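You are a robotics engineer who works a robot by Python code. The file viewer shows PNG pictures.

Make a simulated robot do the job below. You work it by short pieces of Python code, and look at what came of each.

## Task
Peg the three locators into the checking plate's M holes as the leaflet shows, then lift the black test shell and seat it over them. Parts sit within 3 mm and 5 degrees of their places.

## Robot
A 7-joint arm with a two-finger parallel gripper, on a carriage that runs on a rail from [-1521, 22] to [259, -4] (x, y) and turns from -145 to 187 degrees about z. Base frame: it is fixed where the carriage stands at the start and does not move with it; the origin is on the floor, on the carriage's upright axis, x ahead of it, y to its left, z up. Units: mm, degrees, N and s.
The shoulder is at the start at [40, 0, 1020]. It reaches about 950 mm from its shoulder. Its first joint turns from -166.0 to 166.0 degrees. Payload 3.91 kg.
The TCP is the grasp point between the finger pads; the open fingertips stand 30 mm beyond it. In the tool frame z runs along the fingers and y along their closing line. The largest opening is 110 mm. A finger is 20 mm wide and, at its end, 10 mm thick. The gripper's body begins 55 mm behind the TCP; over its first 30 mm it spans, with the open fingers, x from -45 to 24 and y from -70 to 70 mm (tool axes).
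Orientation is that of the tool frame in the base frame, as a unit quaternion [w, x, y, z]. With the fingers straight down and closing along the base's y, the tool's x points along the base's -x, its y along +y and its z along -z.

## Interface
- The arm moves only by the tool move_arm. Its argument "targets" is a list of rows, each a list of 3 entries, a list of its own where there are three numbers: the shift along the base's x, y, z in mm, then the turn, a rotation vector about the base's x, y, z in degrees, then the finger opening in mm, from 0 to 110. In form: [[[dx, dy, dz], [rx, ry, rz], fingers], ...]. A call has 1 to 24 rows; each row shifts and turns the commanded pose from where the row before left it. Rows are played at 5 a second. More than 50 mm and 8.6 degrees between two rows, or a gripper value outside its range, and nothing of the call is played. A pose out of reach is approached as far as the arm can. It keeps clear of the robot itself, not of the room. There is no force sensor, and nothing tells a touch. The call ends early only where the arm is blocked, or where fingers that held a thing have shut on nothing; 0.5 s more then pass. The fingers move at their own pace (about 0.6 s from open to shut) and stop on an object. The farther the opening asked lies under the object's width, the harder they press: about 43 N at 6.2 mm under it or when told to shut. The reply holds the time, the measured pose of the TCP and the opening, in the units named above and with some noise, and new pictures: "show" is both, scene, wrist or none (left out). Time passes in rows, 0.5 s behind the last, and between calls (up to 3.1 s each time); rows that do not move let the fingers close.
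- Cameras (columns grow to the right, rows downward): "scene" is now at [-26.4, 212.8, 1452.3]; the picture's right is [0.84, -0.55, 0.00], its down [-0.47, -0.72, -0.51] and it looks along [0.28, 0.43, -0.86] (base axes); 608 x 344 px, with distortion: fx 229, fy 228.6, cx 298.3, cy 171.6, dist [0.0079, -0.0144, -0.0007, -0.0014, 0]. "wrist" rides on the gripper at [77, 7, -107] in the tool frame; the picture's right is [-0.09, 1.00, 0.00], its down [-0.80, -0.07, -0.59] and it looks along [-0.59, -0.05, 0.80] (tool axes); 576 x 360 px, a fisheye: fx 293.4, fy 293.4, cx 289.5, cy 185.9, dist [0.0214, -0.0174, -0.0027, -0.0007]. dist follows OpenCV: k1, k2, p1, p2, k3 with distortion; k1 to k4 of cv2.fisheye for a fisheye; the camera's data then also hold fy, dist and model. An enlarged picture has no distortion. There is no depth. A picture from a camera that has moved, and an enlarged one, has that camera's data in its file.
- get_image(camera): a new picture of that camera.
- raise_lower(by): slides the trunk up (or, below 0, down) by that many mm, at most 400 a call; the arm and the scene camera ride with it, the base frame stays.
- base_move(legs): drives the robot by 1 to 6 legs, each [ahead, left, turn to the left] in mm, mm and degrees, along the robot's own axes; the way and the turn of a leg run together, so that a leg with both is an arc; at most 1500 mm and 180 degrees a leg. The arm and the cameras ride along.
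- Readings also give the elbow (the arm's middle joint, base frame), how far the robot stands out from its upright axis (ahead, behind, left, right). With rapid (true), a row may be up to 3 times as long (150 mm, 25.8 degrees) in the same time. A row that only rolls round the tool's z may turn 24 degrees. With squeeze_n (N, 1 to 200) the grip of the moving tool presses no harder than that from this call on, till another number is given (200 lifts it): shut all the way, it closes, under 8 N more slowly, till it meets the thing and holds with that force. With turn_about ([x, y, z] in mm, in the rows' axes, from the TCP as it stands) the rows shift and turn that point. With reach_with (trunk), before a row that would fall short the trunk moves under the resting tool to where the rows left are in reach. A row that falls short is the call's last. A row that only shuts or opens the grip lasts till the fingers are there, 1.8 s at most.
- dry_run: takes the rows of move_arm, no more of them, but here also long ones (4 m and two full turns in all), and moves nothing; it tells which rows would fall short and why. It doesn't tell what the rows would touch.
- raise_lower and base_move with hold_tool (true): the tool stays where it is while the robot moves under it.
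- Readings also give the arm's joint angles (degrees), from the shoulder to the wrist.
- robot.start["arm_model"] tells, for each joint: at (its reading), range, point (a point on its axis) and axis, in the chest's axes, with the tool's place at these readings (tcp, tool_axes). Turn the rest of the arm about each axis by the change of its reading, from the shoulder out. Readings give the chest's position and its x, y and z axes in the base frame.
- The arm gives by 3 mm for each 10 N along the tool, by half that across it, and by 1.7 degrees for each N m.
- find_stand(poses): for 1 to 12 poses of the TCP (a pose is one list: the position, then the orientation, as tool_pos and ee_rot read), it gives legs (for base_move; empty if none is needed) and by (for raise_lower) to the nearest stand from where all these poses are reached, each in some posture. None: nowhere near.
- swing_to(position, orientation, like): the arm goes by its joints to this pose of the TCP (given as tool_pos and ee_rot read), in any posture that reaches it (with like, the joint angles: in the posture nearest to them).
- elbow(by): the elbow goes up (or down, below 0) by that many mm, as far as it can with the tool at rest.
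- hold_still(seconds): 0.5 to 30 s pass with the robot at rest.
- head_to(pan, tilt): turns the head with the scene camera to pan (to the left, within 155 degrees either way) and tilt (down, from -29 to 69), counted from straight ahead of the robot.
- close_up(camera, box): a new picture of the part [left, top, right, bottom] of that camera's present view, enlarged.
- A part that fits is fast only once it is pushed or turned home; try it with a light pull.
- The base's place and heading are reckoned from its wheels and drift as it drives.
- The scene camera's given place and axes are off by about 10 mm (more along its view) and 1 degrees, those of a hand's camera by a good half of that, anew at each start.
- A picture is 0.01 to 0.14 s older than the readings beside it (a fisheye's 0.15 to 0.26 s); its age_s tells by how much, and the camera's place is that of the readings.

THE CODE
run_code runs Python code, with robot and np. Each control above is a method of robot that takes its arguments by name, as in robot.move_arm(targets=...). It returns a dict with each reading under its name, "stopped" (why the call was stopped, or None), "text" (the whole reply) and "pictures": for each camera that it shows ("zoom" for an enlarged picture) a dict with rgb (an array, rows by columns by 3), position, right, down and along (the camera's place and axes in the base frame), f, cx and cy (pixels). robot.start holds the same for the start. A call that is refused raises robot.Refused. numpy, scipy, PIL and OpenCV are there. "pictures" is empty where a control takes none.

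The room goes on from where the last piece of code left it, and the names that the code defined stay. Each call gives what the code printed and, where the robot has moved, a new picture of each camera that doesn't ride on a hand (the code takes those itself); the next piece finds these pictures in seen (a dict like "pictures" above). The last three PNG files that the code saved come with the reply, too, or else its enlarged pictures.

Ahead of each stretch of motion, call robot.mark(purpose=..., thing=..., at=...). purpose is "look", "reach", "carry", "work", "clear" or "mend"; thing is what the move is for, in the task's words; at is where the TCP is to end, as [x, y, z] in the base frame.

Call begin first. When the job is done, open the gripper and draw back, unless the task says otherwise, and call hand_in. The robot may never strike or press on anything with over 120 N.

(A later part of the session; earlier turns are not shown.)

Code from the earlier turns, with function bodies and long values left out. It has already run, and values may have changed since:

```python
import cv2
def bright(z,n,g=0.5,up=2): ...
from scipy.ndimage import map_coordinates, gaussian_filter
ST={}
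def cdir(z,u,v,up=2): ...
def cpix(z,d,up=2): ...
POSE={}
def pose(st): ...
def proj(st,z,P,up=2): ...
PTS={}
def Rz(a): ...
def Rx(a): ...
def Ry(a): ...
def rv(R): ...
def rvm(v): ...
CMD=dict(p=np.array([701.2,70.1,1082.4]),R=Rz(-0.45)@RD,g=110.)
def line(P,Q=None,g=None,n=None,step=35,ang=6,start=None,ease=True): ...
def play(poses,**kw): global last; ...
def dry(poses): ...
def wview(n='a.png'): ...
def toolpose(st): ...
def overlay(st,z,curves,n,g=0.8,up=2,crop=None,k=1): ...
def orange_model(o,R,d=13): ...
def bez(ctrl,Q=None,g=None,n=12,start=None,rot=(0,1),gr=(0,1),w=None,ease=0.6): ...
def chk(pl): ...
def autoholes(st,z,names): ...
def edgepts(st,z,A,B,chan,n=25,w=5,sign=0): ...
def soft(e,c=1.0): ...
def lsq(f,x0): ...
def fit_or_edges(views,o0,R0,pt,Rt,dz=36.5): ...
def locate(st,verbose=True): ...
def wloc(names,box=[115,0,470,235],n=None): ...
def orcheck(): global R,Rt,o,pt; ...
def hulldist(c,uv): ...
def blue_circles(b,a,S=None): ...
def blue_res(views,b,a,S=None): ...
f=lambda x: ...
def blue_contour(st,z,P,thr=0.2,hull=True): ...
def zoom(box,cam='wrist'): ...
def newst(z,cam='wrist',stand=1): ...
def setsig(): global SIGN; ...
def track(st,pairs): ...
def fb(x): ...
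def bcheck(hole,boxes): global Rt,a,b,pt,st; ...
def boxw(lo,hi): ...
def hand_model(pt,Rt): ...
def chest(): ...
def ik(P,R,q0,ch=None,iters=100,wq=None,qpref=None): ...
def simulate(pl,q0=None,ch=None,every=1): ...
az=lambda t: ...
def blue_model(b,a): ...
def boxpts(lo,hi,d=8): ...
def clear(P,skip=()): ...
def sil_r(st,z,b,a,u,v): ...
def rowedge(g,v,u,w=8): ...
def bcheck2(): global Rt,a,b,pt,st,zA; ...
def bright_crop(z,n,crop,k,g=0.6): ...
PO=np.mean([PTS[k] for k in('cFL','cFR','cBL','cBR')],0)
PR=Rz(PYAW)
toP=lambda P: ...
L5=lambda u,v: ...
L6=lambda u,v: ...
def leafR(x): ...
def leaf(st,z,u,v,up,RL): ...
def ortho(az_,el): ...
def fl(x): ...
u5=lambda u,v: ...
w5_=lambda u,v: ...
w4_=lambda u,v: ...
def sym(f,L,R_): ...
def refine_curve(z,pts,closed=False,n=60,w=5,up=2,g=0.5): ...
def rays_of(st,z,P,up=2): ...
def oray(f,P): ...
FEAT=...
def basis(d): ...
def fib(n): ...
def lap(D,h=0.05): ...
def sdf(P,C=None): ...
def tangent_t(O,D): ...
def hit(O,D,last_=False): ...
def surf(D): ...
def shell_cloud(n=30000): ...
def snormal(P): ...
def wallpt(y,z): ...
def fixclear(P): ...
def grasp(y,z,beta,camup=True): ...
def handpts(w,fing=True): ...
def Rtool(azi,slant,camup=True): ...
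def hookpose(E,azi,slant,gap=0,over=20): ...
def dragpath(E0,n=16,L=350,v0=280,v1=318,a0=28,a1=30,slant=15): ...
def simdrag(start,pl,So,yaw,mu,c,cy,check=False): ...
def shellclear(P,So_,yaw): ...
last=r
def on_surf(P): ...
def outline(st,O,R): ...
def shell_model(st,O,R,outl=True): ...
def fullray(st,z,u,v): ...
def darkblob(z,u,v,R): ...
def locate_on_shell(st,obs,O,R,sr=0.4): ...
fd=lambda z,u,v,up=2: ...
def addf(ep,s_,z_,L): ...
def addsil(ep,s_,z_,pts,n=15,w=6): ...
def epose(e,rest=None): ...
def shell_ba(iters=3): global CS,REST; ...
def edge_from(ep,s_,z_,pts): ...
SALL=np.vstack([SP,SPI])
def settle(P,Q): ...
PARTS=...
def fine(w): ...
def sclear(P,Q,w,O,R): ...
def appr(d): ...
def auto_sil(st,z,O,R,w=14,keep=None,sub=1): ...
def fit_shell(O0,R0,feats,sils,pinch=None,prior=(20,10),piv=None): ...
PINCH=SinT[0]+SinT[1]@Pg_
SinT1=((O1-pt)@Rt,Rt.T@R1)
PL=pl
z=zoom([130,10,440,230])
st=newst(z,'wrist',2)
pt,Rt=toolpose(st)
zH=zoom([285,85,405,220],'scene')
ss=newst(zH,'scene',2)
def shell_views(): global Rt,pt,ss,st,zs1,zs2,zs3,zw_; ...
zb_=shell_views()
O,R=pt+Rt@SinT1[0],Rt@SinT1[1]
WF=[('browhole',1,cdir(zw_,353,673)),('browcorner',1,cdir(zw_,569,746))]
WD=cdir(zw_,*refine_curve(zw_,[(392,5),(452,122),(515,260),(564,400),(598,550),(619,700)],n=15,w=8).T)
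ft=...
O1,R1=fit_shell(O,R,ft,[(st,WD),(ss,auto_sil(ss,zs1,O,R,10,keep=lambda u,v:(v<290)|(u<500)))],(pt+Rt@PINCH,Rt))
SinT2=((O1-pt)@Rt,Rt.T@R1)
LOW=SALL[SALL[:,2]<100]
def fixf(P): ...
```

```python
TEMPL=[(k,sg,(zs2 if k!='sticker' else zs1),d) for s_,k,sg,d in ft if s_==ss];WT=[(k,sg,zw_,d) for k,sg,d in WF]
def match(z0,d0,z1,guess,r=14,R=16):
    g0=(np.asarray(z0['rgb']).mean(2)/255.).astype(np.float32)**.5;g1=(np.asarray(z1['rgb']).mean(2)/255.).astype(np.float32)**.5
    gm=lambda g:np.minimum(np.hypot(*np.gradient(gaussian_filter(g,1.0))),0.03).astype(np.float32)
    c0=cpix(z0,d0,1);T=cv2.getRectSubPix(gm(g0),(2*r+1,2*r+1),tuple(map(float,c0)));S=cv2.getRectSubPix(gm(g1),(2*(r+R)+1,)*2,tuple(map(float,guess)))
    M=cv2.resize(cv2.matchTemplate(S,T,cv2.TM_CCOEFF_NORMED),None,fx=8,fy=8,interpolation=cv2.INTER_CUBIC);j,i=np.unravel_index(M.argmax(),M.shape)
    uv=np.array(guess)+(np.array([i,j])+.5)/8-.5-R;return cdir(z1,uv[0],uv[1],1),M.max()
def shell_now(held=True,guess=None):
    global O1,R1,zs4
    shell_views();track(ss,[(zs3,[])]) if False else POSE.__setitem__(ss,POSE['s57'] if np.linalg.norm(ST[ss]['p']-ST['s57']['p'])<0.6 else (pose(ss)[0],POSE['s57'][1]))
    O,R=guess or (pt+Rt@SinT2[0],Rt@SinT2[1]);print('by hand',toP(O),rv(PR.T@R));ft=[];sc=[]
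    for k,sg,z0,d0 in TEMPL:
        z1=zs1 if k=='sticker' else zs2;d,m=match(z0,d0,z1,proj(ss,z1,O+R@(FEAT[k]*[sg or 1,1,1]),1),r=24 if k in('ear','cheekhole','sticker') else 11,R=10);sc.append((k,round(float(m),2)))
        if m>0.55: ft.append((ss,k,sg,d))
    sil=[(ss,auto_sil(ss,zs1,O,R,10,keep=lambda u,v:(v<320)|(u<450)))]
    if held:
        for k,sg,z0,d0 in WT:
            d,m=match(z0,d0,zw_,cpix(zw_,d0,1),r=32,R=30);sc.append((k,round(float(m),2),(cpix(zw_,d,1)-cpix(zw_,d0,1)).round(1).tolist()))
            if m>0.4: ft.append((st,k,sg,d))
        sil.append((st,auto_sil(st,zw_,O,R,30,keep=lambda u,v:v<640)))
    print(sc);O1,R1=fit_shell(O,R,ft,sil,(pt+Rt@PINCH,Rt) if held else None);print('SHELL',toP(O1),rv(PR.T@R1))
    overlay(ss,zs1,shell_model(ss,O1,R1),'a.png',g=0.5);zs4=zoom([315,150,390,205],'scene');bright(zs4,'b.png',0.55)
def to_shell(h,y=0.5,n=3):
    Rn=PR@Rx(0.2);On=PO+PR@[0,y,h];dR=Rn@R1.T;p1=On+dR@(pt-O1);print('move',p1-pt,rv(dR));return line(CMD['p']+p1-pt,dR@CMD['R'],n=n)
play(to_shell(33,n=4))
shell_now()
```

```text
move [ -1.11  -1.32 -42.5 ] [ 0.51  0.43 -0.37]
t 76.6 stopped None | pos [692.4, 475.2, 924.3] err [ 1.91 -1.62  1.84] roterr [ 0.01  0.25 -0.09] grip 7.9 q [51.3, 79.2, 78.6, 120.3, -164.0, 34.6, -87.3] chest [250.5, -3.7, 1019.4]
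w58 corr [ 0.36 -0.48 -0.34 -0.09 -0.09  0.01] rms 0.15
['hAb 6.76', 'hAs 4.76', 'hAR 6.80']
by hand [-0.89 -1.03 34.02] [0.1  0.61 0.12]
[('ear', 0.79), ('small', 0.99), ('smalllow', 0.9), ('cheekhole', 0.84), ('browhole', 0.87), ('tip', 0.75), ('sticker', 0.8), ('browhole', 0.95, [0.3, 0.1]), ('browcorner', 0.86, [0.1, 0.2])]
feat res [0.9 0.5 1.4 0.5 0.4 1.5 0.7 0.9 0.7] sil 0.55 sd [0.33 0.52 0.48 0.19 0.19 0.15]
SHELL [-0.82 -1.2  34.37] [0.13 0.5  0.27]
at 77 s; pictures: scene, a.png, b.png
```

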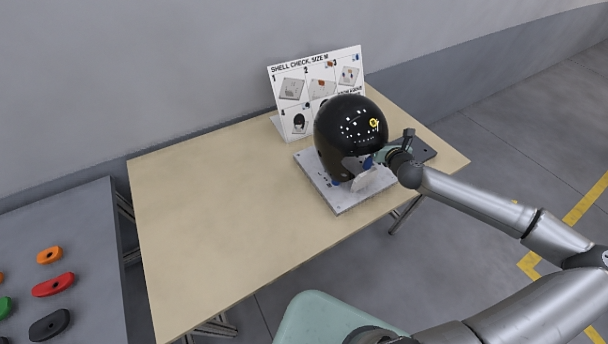

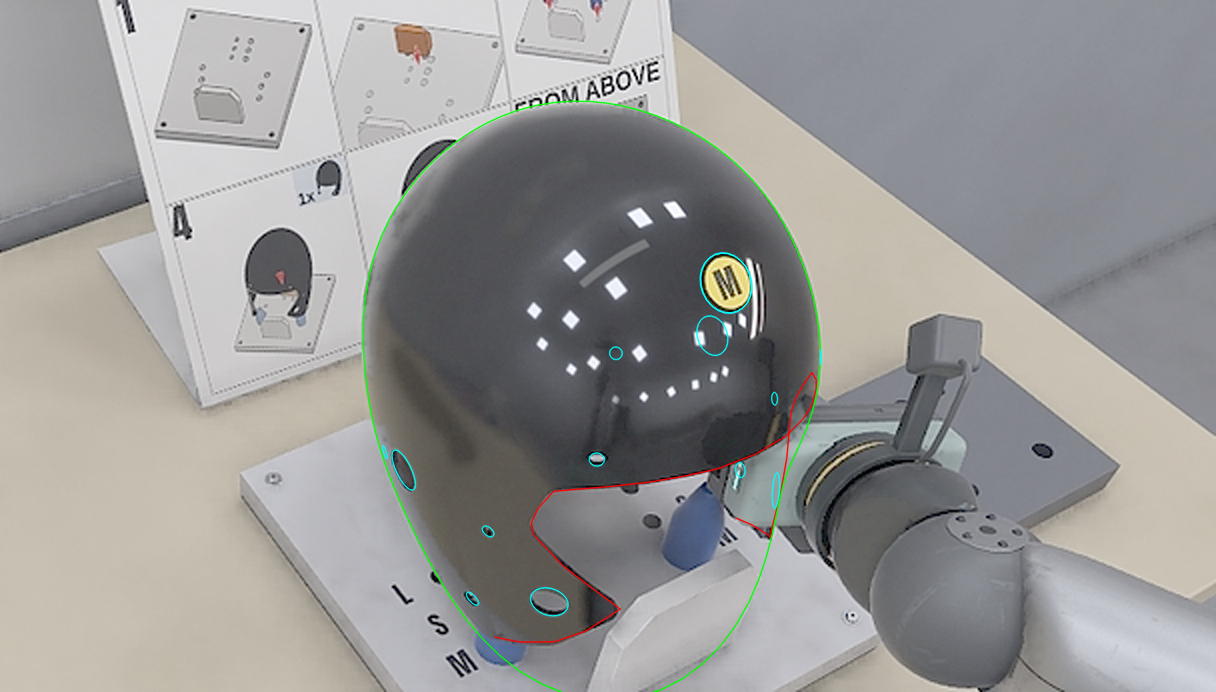

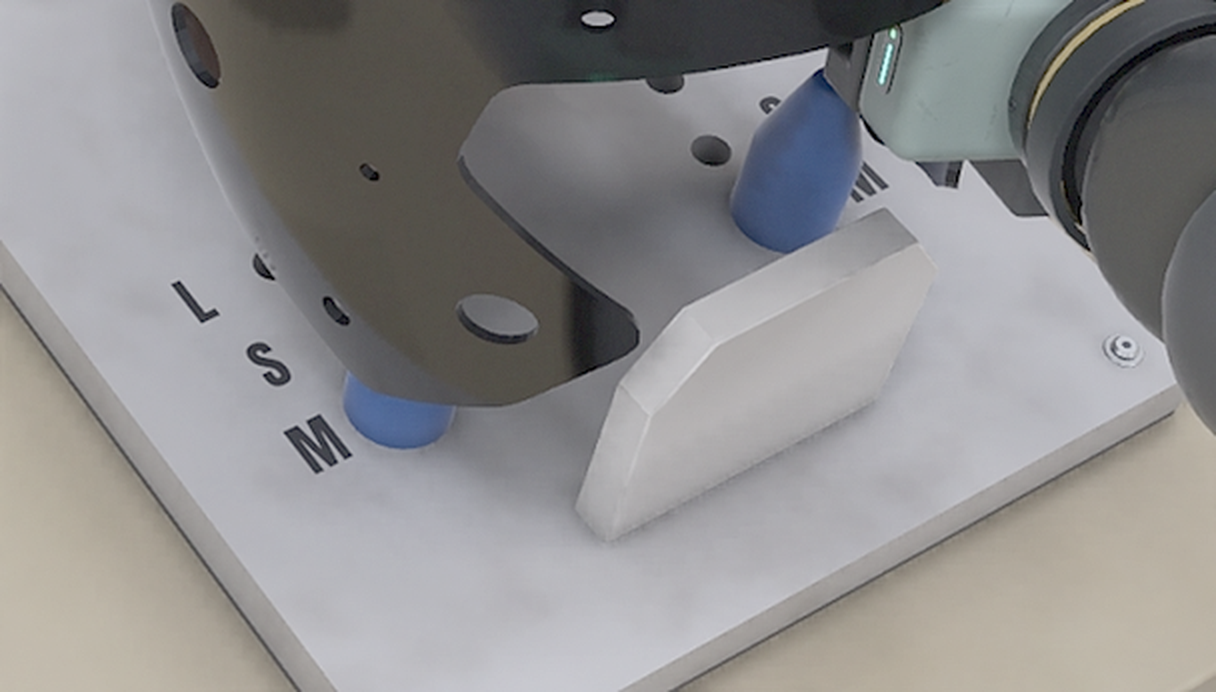

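```python
def to_shell(h,y=0.5,n=3,gain=0.75):
    Rn=PR@Rx(0.2);dR=rvm(rv(Rn@R1.T)*gain);On=PO+PR@[0,y,h];On[:2]=O1[:2]+(On[:2]-O1[:2])*gain;d=On+dR@(pt-O1)-pt;print('move',d,rv(dR))
    out=[]
    for i in range(1,n+1):
        t=i/n;u=0.4*t+0.6*(3*t*t-2*t**3);v=min(1,t*n/1.5);out.append((CMD['p']+d*[v,v,u],rvm(rv(dR)*v)@CMD['R'],0))
    return out
play(to_shell(8,n=4))
shell_now()
```

```text
move [ -0.1    0.86 -25.78] [ 0.04 -0.37 -0.2 ]
t 77.9 stopped None | pos [691.9, 477.4, 897.3] err [ 1.51 -0.28  0.61] roterr [-0.03  0.33  0.11] grip 7.9 q [51.9, 88.0, 80.2, 119.8, -163.8, 36.8, -96.4] chest [252.0, -2.1, 1018.9]
w60 corr [-0.47 -0.46 -0.73 -0.13  0.05  0.1 ] rms 0.16
['hAb 6.76', 'hAs 4.77', 'hAR 6.81']
by hand [-0.1   0.01  6.16] [0.2  0.19 0.13]
[('ear', 0.7), ('small', 0.96), ('smalllow', 0.84), ('cheekhole', 0.62), ('browhole', 0.81), ('tip', 0.61), ('sticker', 0.72), ('browhole', 0.96, [0.3, 0.1]), ('browcorner', 0.83, [0.1, 0.2])]
feat res [1.2 0.6 1.3 0.2 0.9 1.3 1.4 0.9 0.7] sil 0.69 sd [0.32 0.53 0.48 0.19 0.19 0.15]
SHELL [ 0.05 -0.17  6.6 ] [0.1  0.14 0.14]
at 78 s; pictures: scene, a.png, b.png
```

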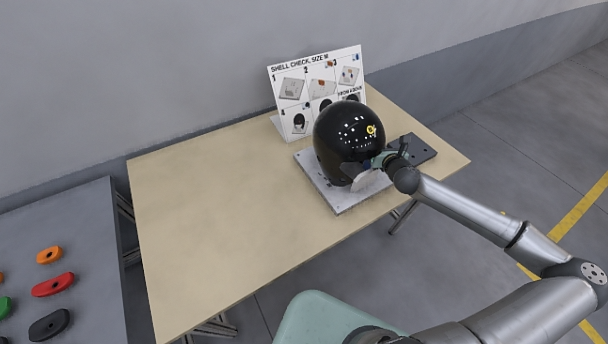

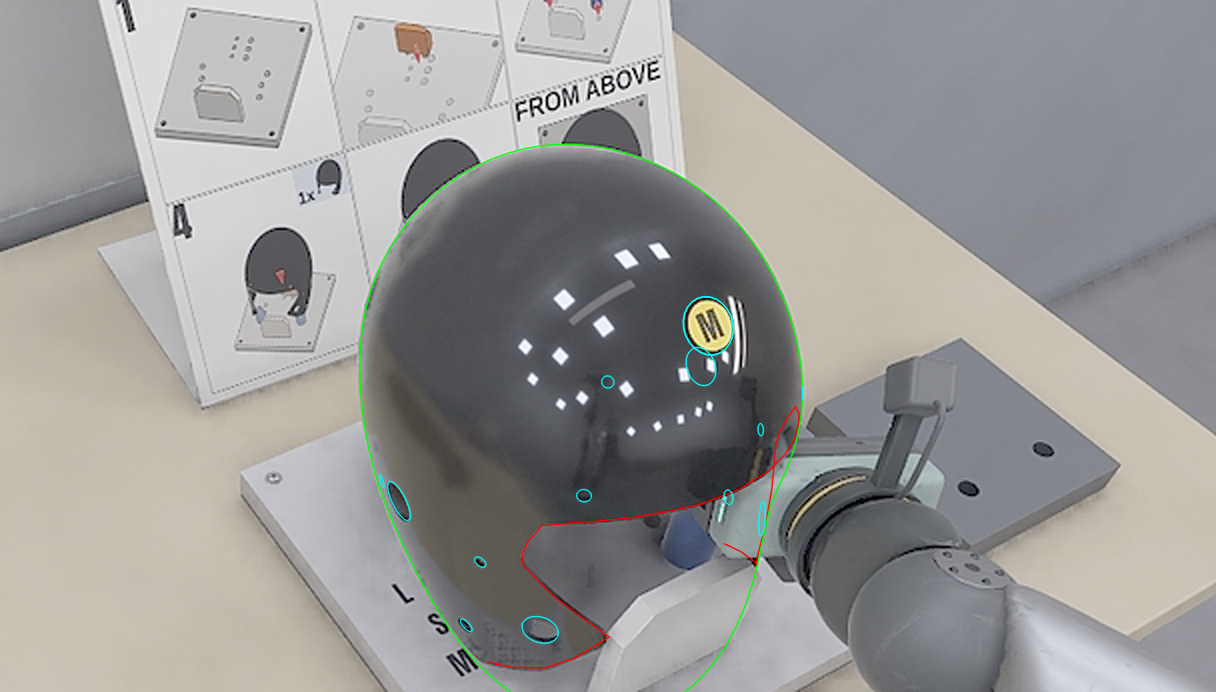

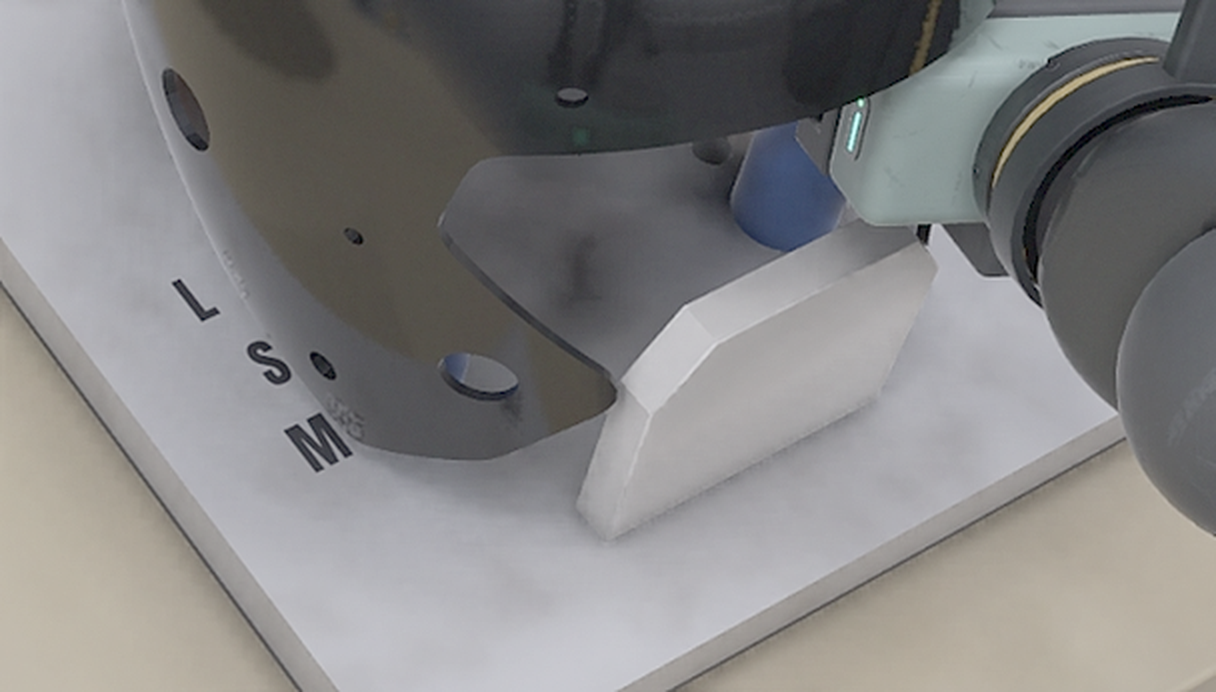

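```python
play(line(CMD['p']+[0,0.4,-7.5],n=3))
shell_now()
print({k:fixclear(toP(PARTS[k]@Rt.T+pt))[:2] for k in('body','box','fing')},sclear(pt,Rt,8,O1,R1))
```

```text
t 78.9 stopped None | pos [691.4, 476.6, 891.2] err [ 1.01 -1.48  2.01] roterr [-0.06  0.2   0.02] grip 7.9 q [52.0, 91.3, 80.5, 119.5, -164.3, 37.4, -99.3] chest [250.5, -3.3, 1024.6]
w62 corr [ 0.69 -0.94 -0.59 -0.28 -0.11  0.01] rms 0.12
['hAb 6.77', 'hAs 4.77', 'hAR 6.80']
by hand [-1.21  0.13  0.4 ] [0.02 0.14 0.15]
[('ear', 0.63), ('small', 0.97), ('smalllow', 0.85), ('cheekhole', 0.59), ('browhole', 0.82), ('tip', 0.56), ('sticker', 0.69), ('browhole', 0.96, [0.2, -0.2]), ('browcorner', 0.82, [-0.1, -0.2])]
feat res [0.2 1.4 2.2 1.4 4.  1.7 5.4 2.3 0.8] sil 0.63 sd [0.32 0.53 0.49 0.19 0.19 0.15]
SHELL [-1.18 -1.39  1.02] [-0.8   0.29  0.01]
{'body': (49, 9), 'box': (53, 2), 'fing': (21, 28)} (5, 0)
at 79 s; pictures: scene, a.png, b.png
```

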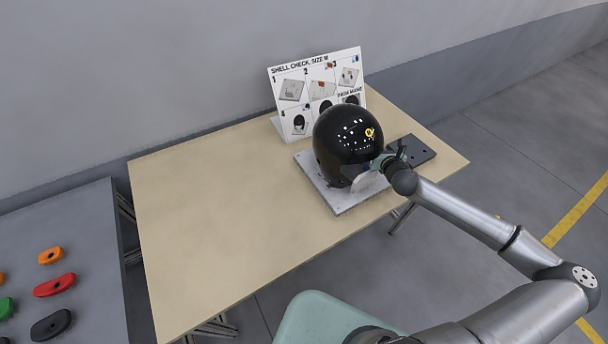

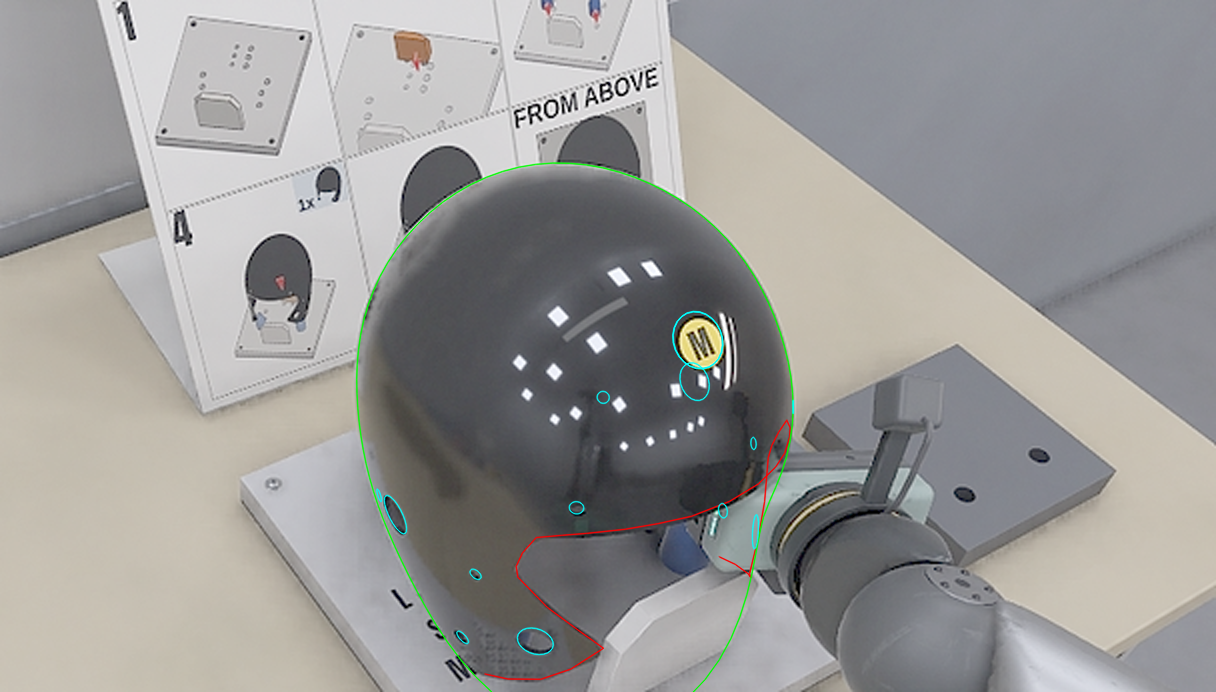

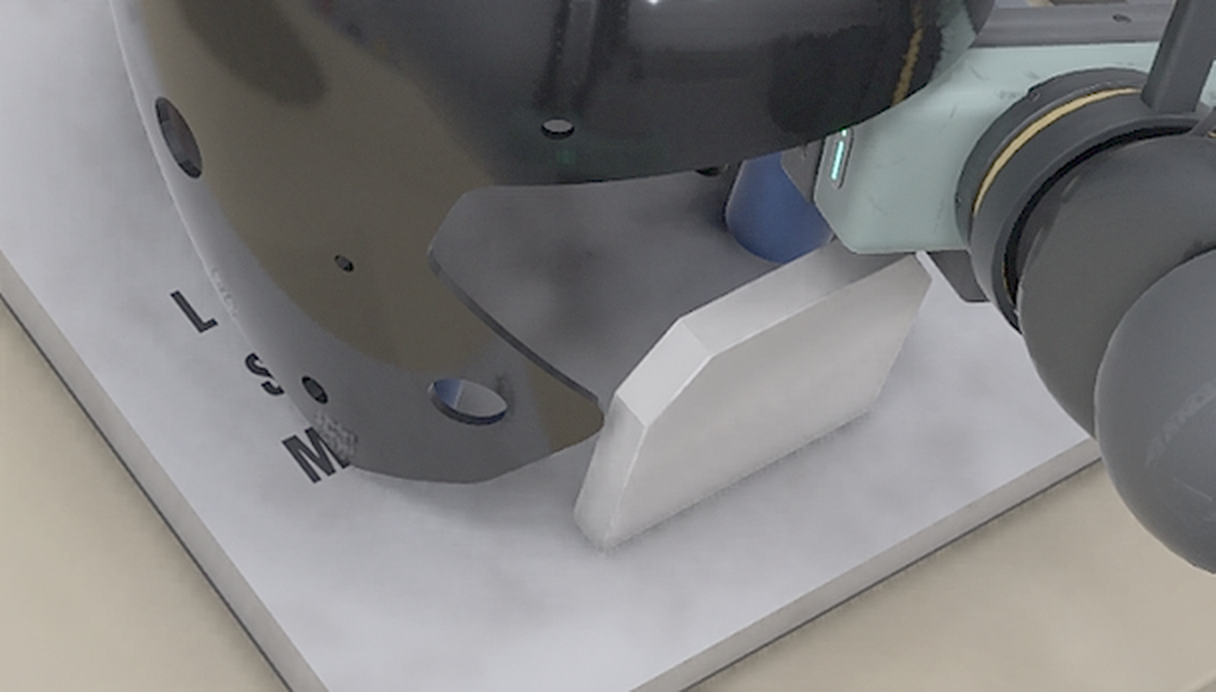

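```python
def scene_loc():
    z=zoom([288,125,442,222],'scene');track(ss,[(z,['hAL','hAR','hAb','hAs'])]);return z
def shell_now(held=True,guess=None,wrist=True):
    global O1,R1,zs4,zs1,zs2,ss
    if wrist: shell_views()
    else: zs1=zoom([305,76,402,190],'scene');ss=newst(zs1,'scene',2);zs2=zoom([312,135,366,192],'scene')
    scene_loc()
    O,R=guess or (pt+Rt@SinT2[0],Rt@SinT2[1]);print('guess',toP(O),rv(PR.T@R));ft=[];sc=[]
    for k,sg,z0,d0 in TEMPL:
        if k=='tip': continue
        z1=zs1 if k=='sticker' else zs2;d,m=match(z0,d0,z1,proj(ss,z1,O+R@(FEAT[k]*[sg or 1,1,1]),1),r=24 if k in('ear','cheekhole','sticker') else 11,R=10);sc.append((k,round(float(m),2)))
        if k=='sticker':
            a_=np.asarray(z1['rgb']).astype(float);c_=cpix(z1,d,1);yy,xx=np.nonzero((a_[...,0]-a_[...,2])>60);k_=np.hypot(xx-c_[0],yy-c_[1])<22;e_=cv2.fitEllipse(cv2.convexHull(np.c_[xx[k_],yy[k_]].astype(np.float32)));d=cdir(z1,*e_[0],1)
        if m>0.55: ft.append((ss,k,sg,d))
    sil=[(ss,auto_sil(ss,zs1,O,R,10,keep=lambda u,v:(v<400)|(u<450)))]
    if held:
        for k,sg,z0,d0 in WT:
            d,m=match(z0,d0,zw_,cpix(zw_,d0,1),r=32,R=30);sc.append((k,round(float(m),2),(cpix(zw_,d,1)-cpix(zw_,d0,1)).round(1).tolist()))
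            if m>0.4: ft.append((st,k,sg,d))
        sil.append((st,auto_sil(st,zw_,O,R,30,keep=lambda u,v:v<640)))
    print(sc);O1,R1=fit_shell(O,R,ft,sil,(pt+Rt@PINCH,Rt) if held is True else None);print('SHELL',toP(O1),rv(PR.T@R1))
    overlay(ss,zs1,shell_model(ss,O1,R1)+[(np.array([PTS[k] for k in('cFL','cBL','cBR')]),3)],'a.png',g=0.5);zs4=zoom([315,150,390,205],'scene');bright(zs4,'b.png',0.55)
shell_now();print(ST[ss]['p'])
def outpath(w=24):
    hd=Rt[:,2]*[1,1,0];hd/=np.linalg.norm(hd);side=np.cross(hd,[0,0,1]);out=[]
    for d,up,s_ in ((5,0.7,0.3),(16,3,1),(32,8,2),(52,17,4),(78,32,9),(106,52,18),(130,72,28),(142,84,34)):
        dP=-hd*d+[0,0,up]+side*s_;out.append((CMD['p']+dP,CMD['R'],w));print(d,'shell',sclear(pt+dP,Rt,w,O1,R1),'blue/white',[fixclear(toP(X@Rt.T+pt+dP))[:2] for X in fine(w)])
    return out
po=outpath();dry(po);simulate(po,every=3)
```

```text
w64 corr [ 0.71 -0.95 -0.57 -0.28 -0.11  0.01] rms 0.11
['hAb 6.76', 'hAs 4.77', 'hAR 6.80']
s65 corr [-0.05 -0.13 -0.1  -0.03  0.03 -0.02] rms 0.17
['hAL 6.75', 'hAR 6.71', 'hAb 7.34 BAD', 'hAs 4.98 BAD']
guess [-1.21  0.13  0.43] [0.03 0.14 0.14]
[('ear', 0.64), ('small', 0.96), ('smalllow', 0.85), ('cheekhole', 0.57), ('browhole', 0.82), ('sticker', 0.7), ('browhole', 0.96, [0.2, -0.2]), ('browcorner', 0.82, [-0.1, -0.1])]
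feat res [0.3 0.8 1.2 1.8 0.5 0.4 0.1 0.4] sil 0.38 sd [0.32 0.51 0.48 0.19 0.19 0.15]
SHELL [-0.97  0.31  1.72] [0.33 0.15 0.23]
[ 152.1  153.2 1467.9]
5 shell (3, 8) blue/white [(54, 2), (20, 24)]
16 shell (4, 7) blue/white [(65, 3), (19, 21)]
32 shell (4, 5) blue/white [(81, 12), (20, 21)]
52 shell (3, 4) blue/white [(103, 24), (30, 23)]
78 shell (29, 18) blue/white [(129, 51), (56, 31)]
106 shell (63, 20) blue/white [(160, 86), (91, 47)]
130 shell (94, 44) blue/white [(191, 119), (123, 71)]
142 shell (110, 59) blue/white [(208, 137), (141, 87)]
every row is in reach
0 [689. 473. 890.] [  53.   93.   81.  120. -164.   38. -101.] 
3 [673. 429. 906.] [  60.   91.   82.  128. -163.   39. -101.] 
6 [664. 348. 961.] [  74.   81.   87.  138. -155.   33. -101.] 
7 [664. 334. 973.] [  77.   79.   88.  139. -152.   31. -101.]
at 79 s; pictures: scene, a.png, b.png
```

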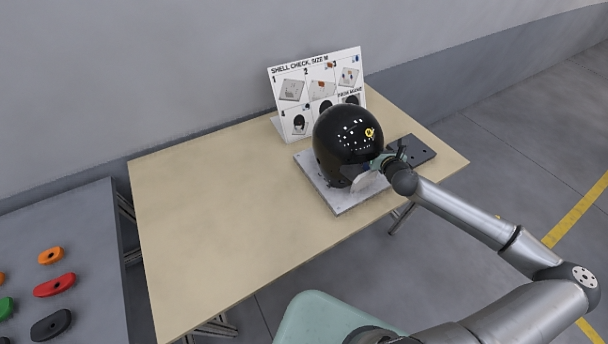

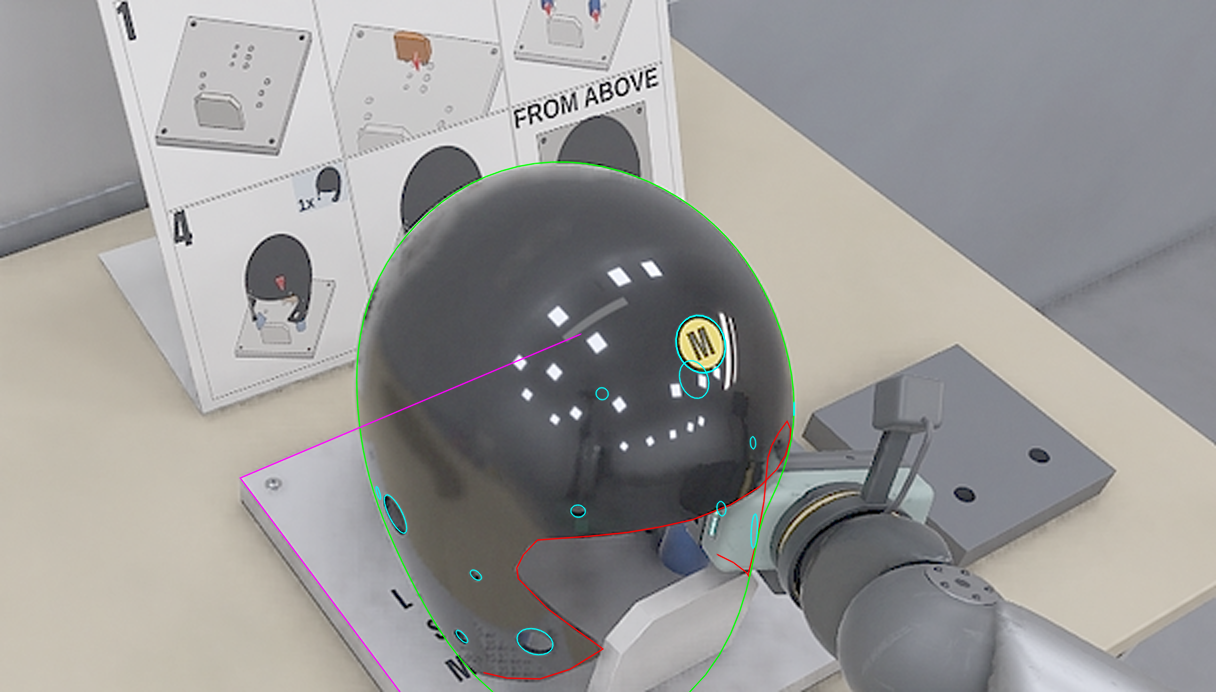

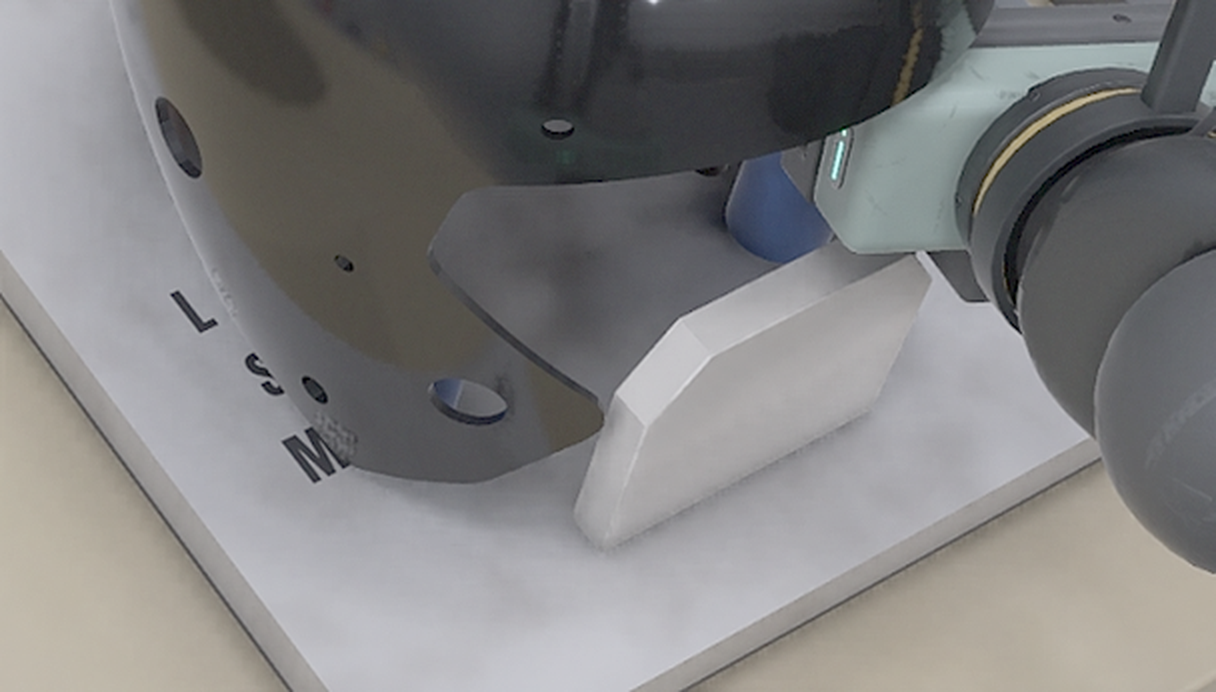

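```python
On=PO+PR@[-0.8,0.3,0];Rn=PR@Rx(0.25)
for ro in (-3,-2,0,2,3):
    Q=Rt@Rz(ro);print(ro,sclear(pt,Q,26,On,Rn),{k:fixclear(toP(PARTS[k]@Q.T+pt))[1] for k in('body','box')})
ro=max((-2,2),key=lambda r_:sclear(pt,Rt@Rz(r_),26,On,Rn)[0]);print(ro)
robot.mark(purpose='clear',thing='black test shell',at=[664,334,973])
play([(CMD['p'],CMD['R'],14),(CMD['p']+[0.6,0,-0.3],CMD['R']@Rz(ro),27)])
shell_views();zq=zw_;stq=st
shell_now(held=False,guess=(On,Rn),wrist=False)
overlay(stq,zq,shell_model(stq,O1,R1),'c.png',g=0.4,up=1)
print({k:fixclear(toP(PARTS[k]@Rt.T+pt))[:2] for k in('body','box','fing')},sclear(pt,Rt,27,O1,R1))
```

```text
-3 (5, 8) {'body': 7, 'box': 3}
-2 (4, 9) {'body': 8, 'box': 2}
0 (2, 8) {'body': 9, 'box': 2}
2 (1, 8) {'body': 10, 'box': 1}
3 (1, 8) {'body': 10, 'box': 1}
-2
t 80.7 stopped None | pos [691.4, 479.0, 889.5] err [0.41 0.92 0.61] roterr [-0.17  0.22 -0.25] grip 27.0 q [52.0, 92.7, 81.4, 119.3, -163.1, 38.0, -103.6] chest [250.5, -1.8, 1024.8]
w66 corr [-0.69 -0.61 -0.16 -0.08  0.   -0.02] rms 0.16
['hAb 6.74', 'hAs 4.76', 'hAR 6.80']
s68 corr [-0.01 -0.08 -0.04 -0.02  0.01 -0.02] rms 0.05
['hAL 6.79', 'hAR 6.75', 'hAb 6.36 BAD', 'hAs 4.77']
guess [-0.8  0.3  0. ] [ 0.25 -0.   -0.  ]
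[('ear', 0.6), ('small', 0.94), ('smalllow', 0.84), ('cheekhole', 0.56), ('browhole', 0.82), ('sticker', 0.72)]
feat res [0.8 1.1 1.3 1.5 0.5 0.5] sil 0.32 sd [0.63 0.93 1.01 0.21 0.22 0.2 ]
SHELL [-0.46  1.12  0.46] [ 0.09 -0.3   0.06]
{'body': (48, 6), 'box': (52, 1), 'fing': (19, 26)} (6, 8)
at 81 s; pictures: scene, a.png, b.png, c.png
```

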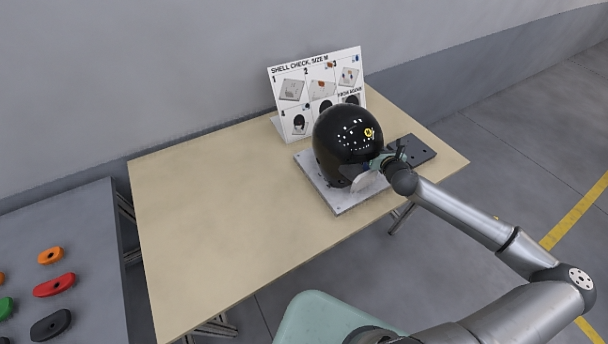

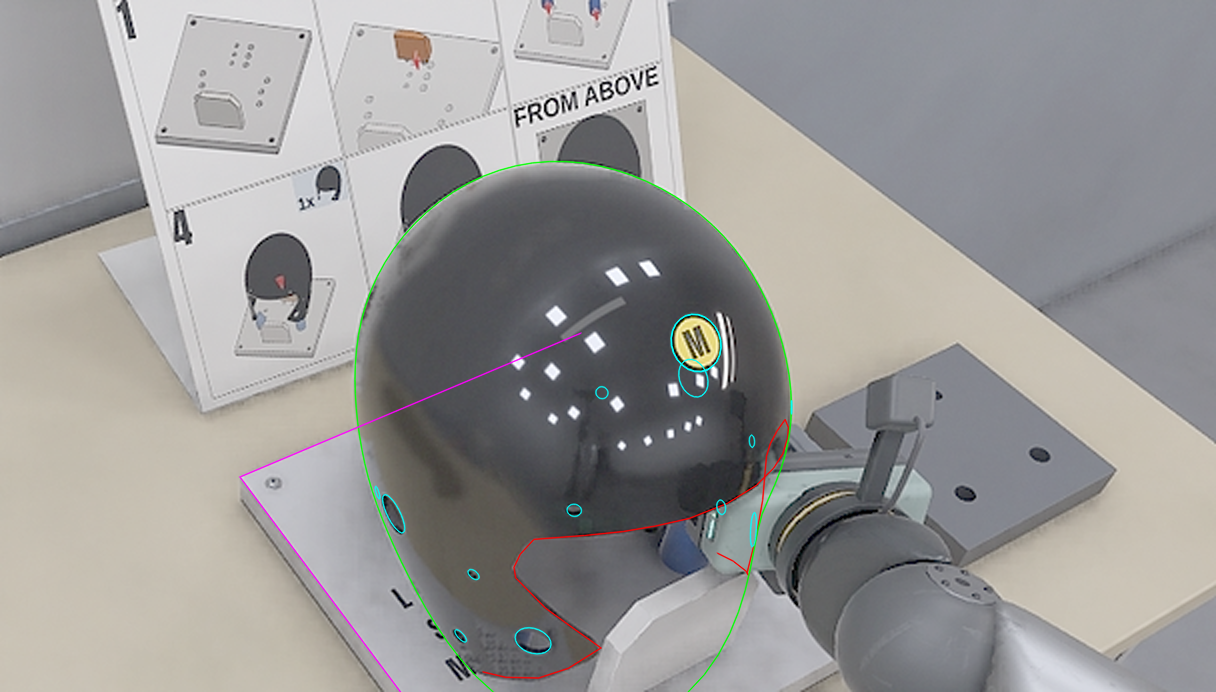

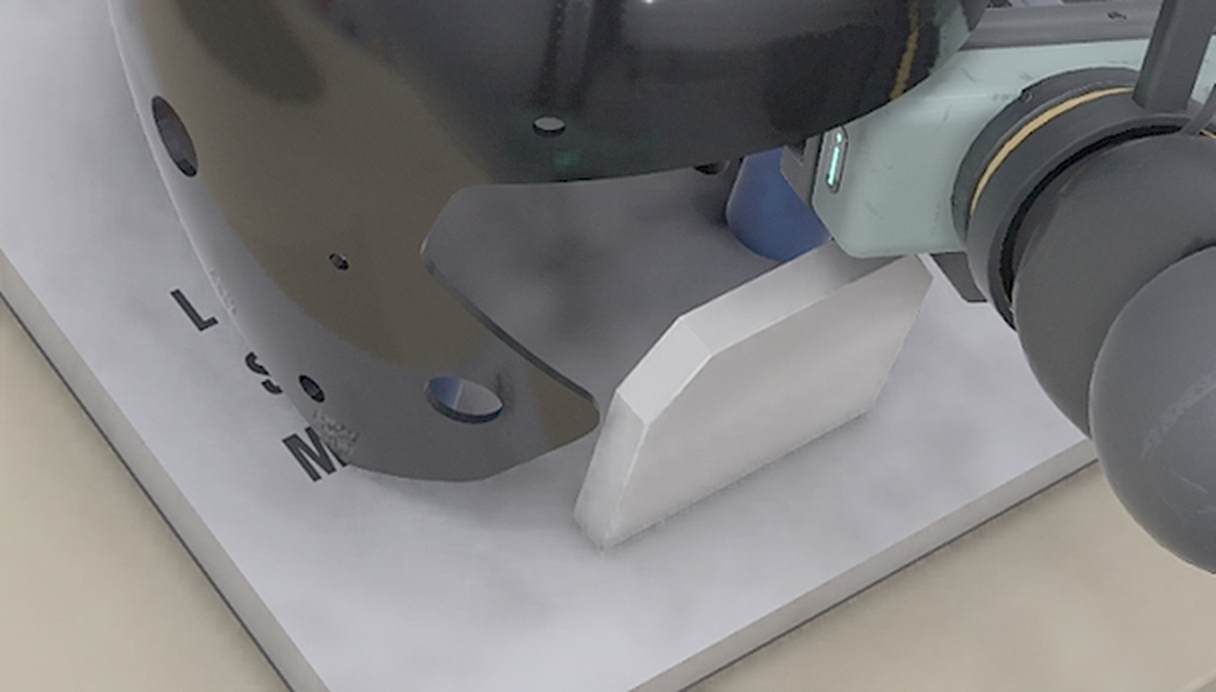

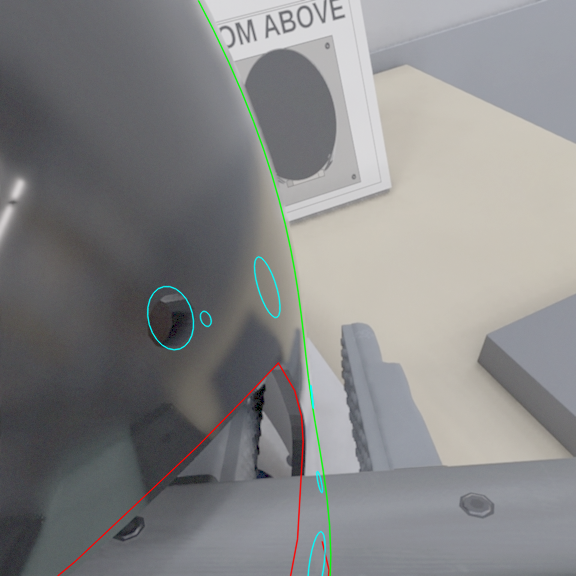

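```python
hd=Rt[:,2]*[1,1,0];hd/=np.linalg.norm(hd);side=np.cross(hd,[0,0,1]);po=[];ok=True
for d,up,s_,w_ in ((2,1.5,0,27),(11,3,0,27),(24,5.5,0,27),(42,10,0,27),(66,20,2,27),(94,38,8,30),(120,60,18,60),(138,78,28,90),(146,88,33,110)):
    dP=-hd*d+[0,0,up]+side*s_;po.append((CMD['p']+dP,CMD['R'],w_));c1_=sclear(pt+dP,Rt,w_,O1,R1);c2_=[fixclear(toP(X@Rt.T+pt+dP))[:2] for X in fine(w_)];print(d,c1_,c2_);ok&=min(c1_)>=4 and np.min(c2_)>=2
r=dry(po)
if ok and 'every row' in r['text']:
    play(po)
    w=wview('c.png')
```

```text
2 (5, 8) [(51, 2), (19, 24)]
11 (5, 8) [(59, 1), (18, 20)]
24 (7, 7) [(72, 6), (16, 18)]
42 (9, 7) [(90, 11), (19, 16)]
66 (15, 10) [(111, 30), (37, 18)]
94 (45, 20) [(139, 64), (69, 29)]
120 (79, 17) [(171, 99), (104, 47)]
138 (103, 31) [(198, 126), (129, 68)]
146 (115, 37) [(211, 140), (142, 80)]
every row is in reach
at 81 s; pictures: scene
```

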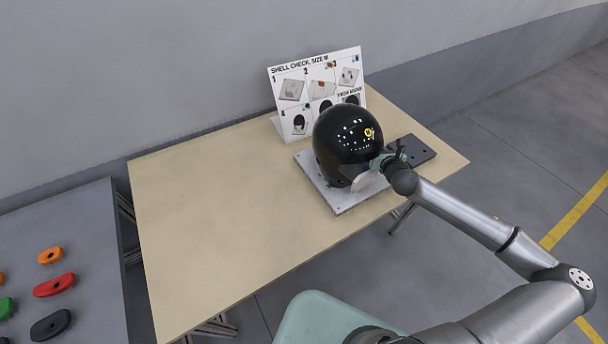

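```python
po=[];ok=True
for d,up,s_,w_ in ((2,1.5,1.5,29),(11,3.5,2.5,29),(24,6.5,2,29),(42,11,1,29),(66,20,2,29),(94,38,8,30),(120,60,18,60),(138,78,28,90),(146,88,33,110)):
    dP=-hd*d+[0,0,up]+side*s_;po.append((CMD['p']+dP,CMD['R'],w_));c1_=sclear(pt+dP,Rt,w_,O1,R1);c2_=[fixclear(toP(X@Rt.T+pt+dP))[:2] for X in fine(w_)];print(d,c1_,c2_);ok&=min(c1_)>=4 and np.min(c2_)>=2
r=dry(po)
if ok and 'every row' in r['text']:
    play(po)
    w=wview('c.png')
```

```text
2 (5, 8) [(51, 3), (19, 24)]
11 (5, 6) [(60, 3), (18, 21)]
24 (6, 7) [(73, 7), (17, 19)]
42 (8, 7) [(91, 12), (20, 17)]
66 (15, 10) [(111, 30), (37, 18)]
94 (45, 20) [(139, 64), (69, 29)]
120 (79, 17) [(171, 99), (104, 47)]
138 (103, 31) [(198, 126), (129, 68)]
146 (115, 37) [(211, 140), (142, 80)]
every row is in reach
t 83.0 stopped None | pos [664.1, 331.5, 976.3] err [ 2.09  0.27 -0.59] roterr [ 0.19 -0.04 -0.28] grip 110.0 q [77.4, 84.5, 90.8, 139.0, -146.5, 33.6, -111.8] chest [249.7, -3.9, 1025.4]
at 83 s; pictures: scene, c.png
```

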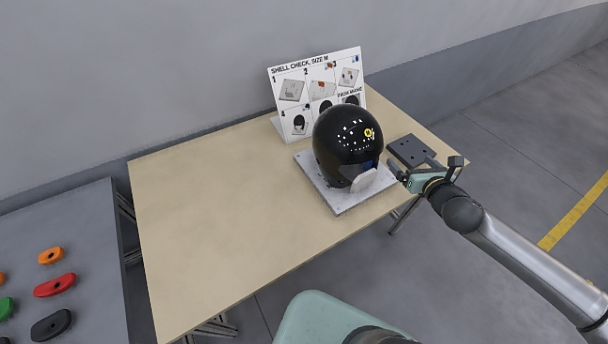

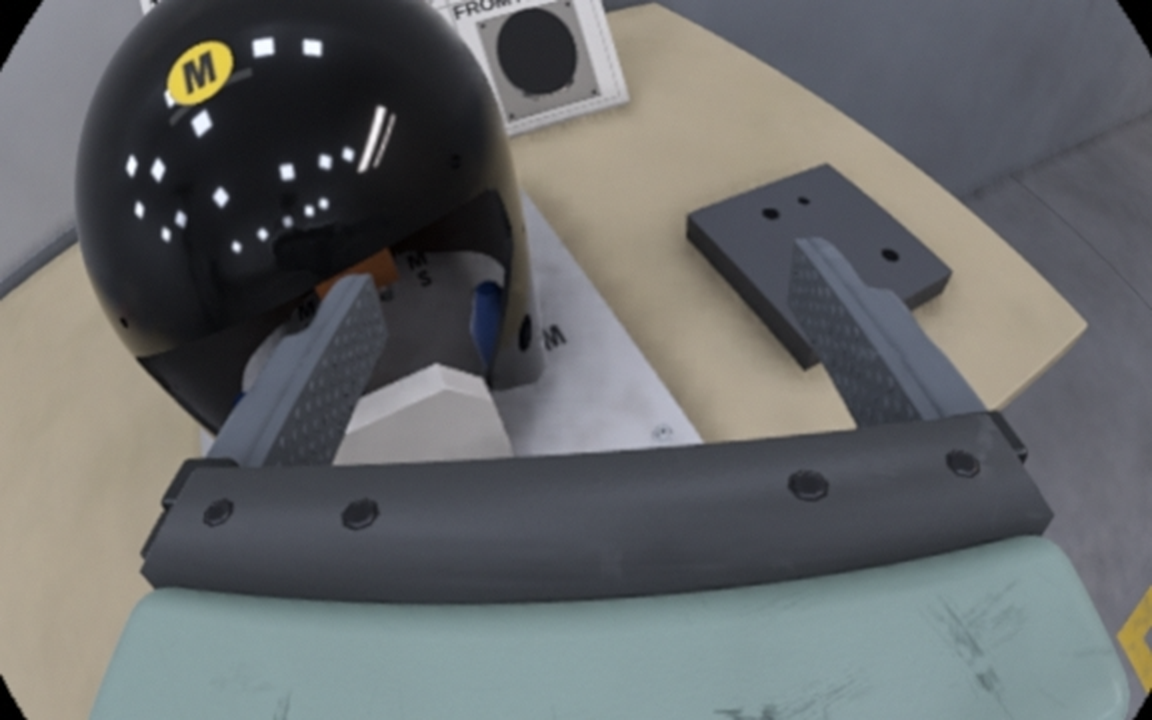

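```python
shell_now(held=False,guess=(O1,R1),wrist=False)
zb_=zoom([335,70,485,190]);st=newst(zb_,'wrist',2);track(st,[(zb_,['hAb','hAs','hAR'])]);zf=zoom([110,65,300,225])
loc=orange_model(PO+PR@[-0.1,58.3,0],PR,12)[:3]+blue_circles(PTS['hMR'],[0,0,1],np.array([16,30,60,6.5]))+blue_circles(PTS['hML'],[0,0,1],np.array([16,30,60,6.5]))
overlay(st,zf,shell_model(st,PO,PR,False)+loc,'c.png',g=0.45)
overlay(ss,zs4,shell_model(ss,PO,PR,False)+loc,'b.png',g=0.55)
pt,Rt=toolpose(st);print(sclear(pt,Rt,110,O1,R1))
```

```text
s69 corr [-0.04 -0.1  -0.09 -0.03  0.03 -0.01] rms 0.09
['hAL 6.75', 'hAR 6.74', 'hAb 6.75', 'hAs 4.80']
guess [-0.46  1.12  0.46] [ 0.09 -0.3   0.06]
[('ear', 0.6), ('small', 0.92), ('smalllow', 0.81), ('cheekhole', 0.51), ('browhole', 0.81), ('sticker', 0.73)]
feat res [1.1 0.8 0.8 0.3 0.7] sil 0.23 sd [0.7  1.02 1.03 0.21 0.23 0.21]
SHELL [-0.93  0.88  0.6 ] [ 0.07 -0.17 -0.09]
w70 corr [-1.25 -0.54 -0.53 -0.11  0.22  0.06] rms 0.29
['hAb 6.71', 'hAs 4.72', 'hAR 6.74']
(114, 36)
at 83 s; pictures: a.png, c.png, b.png
```

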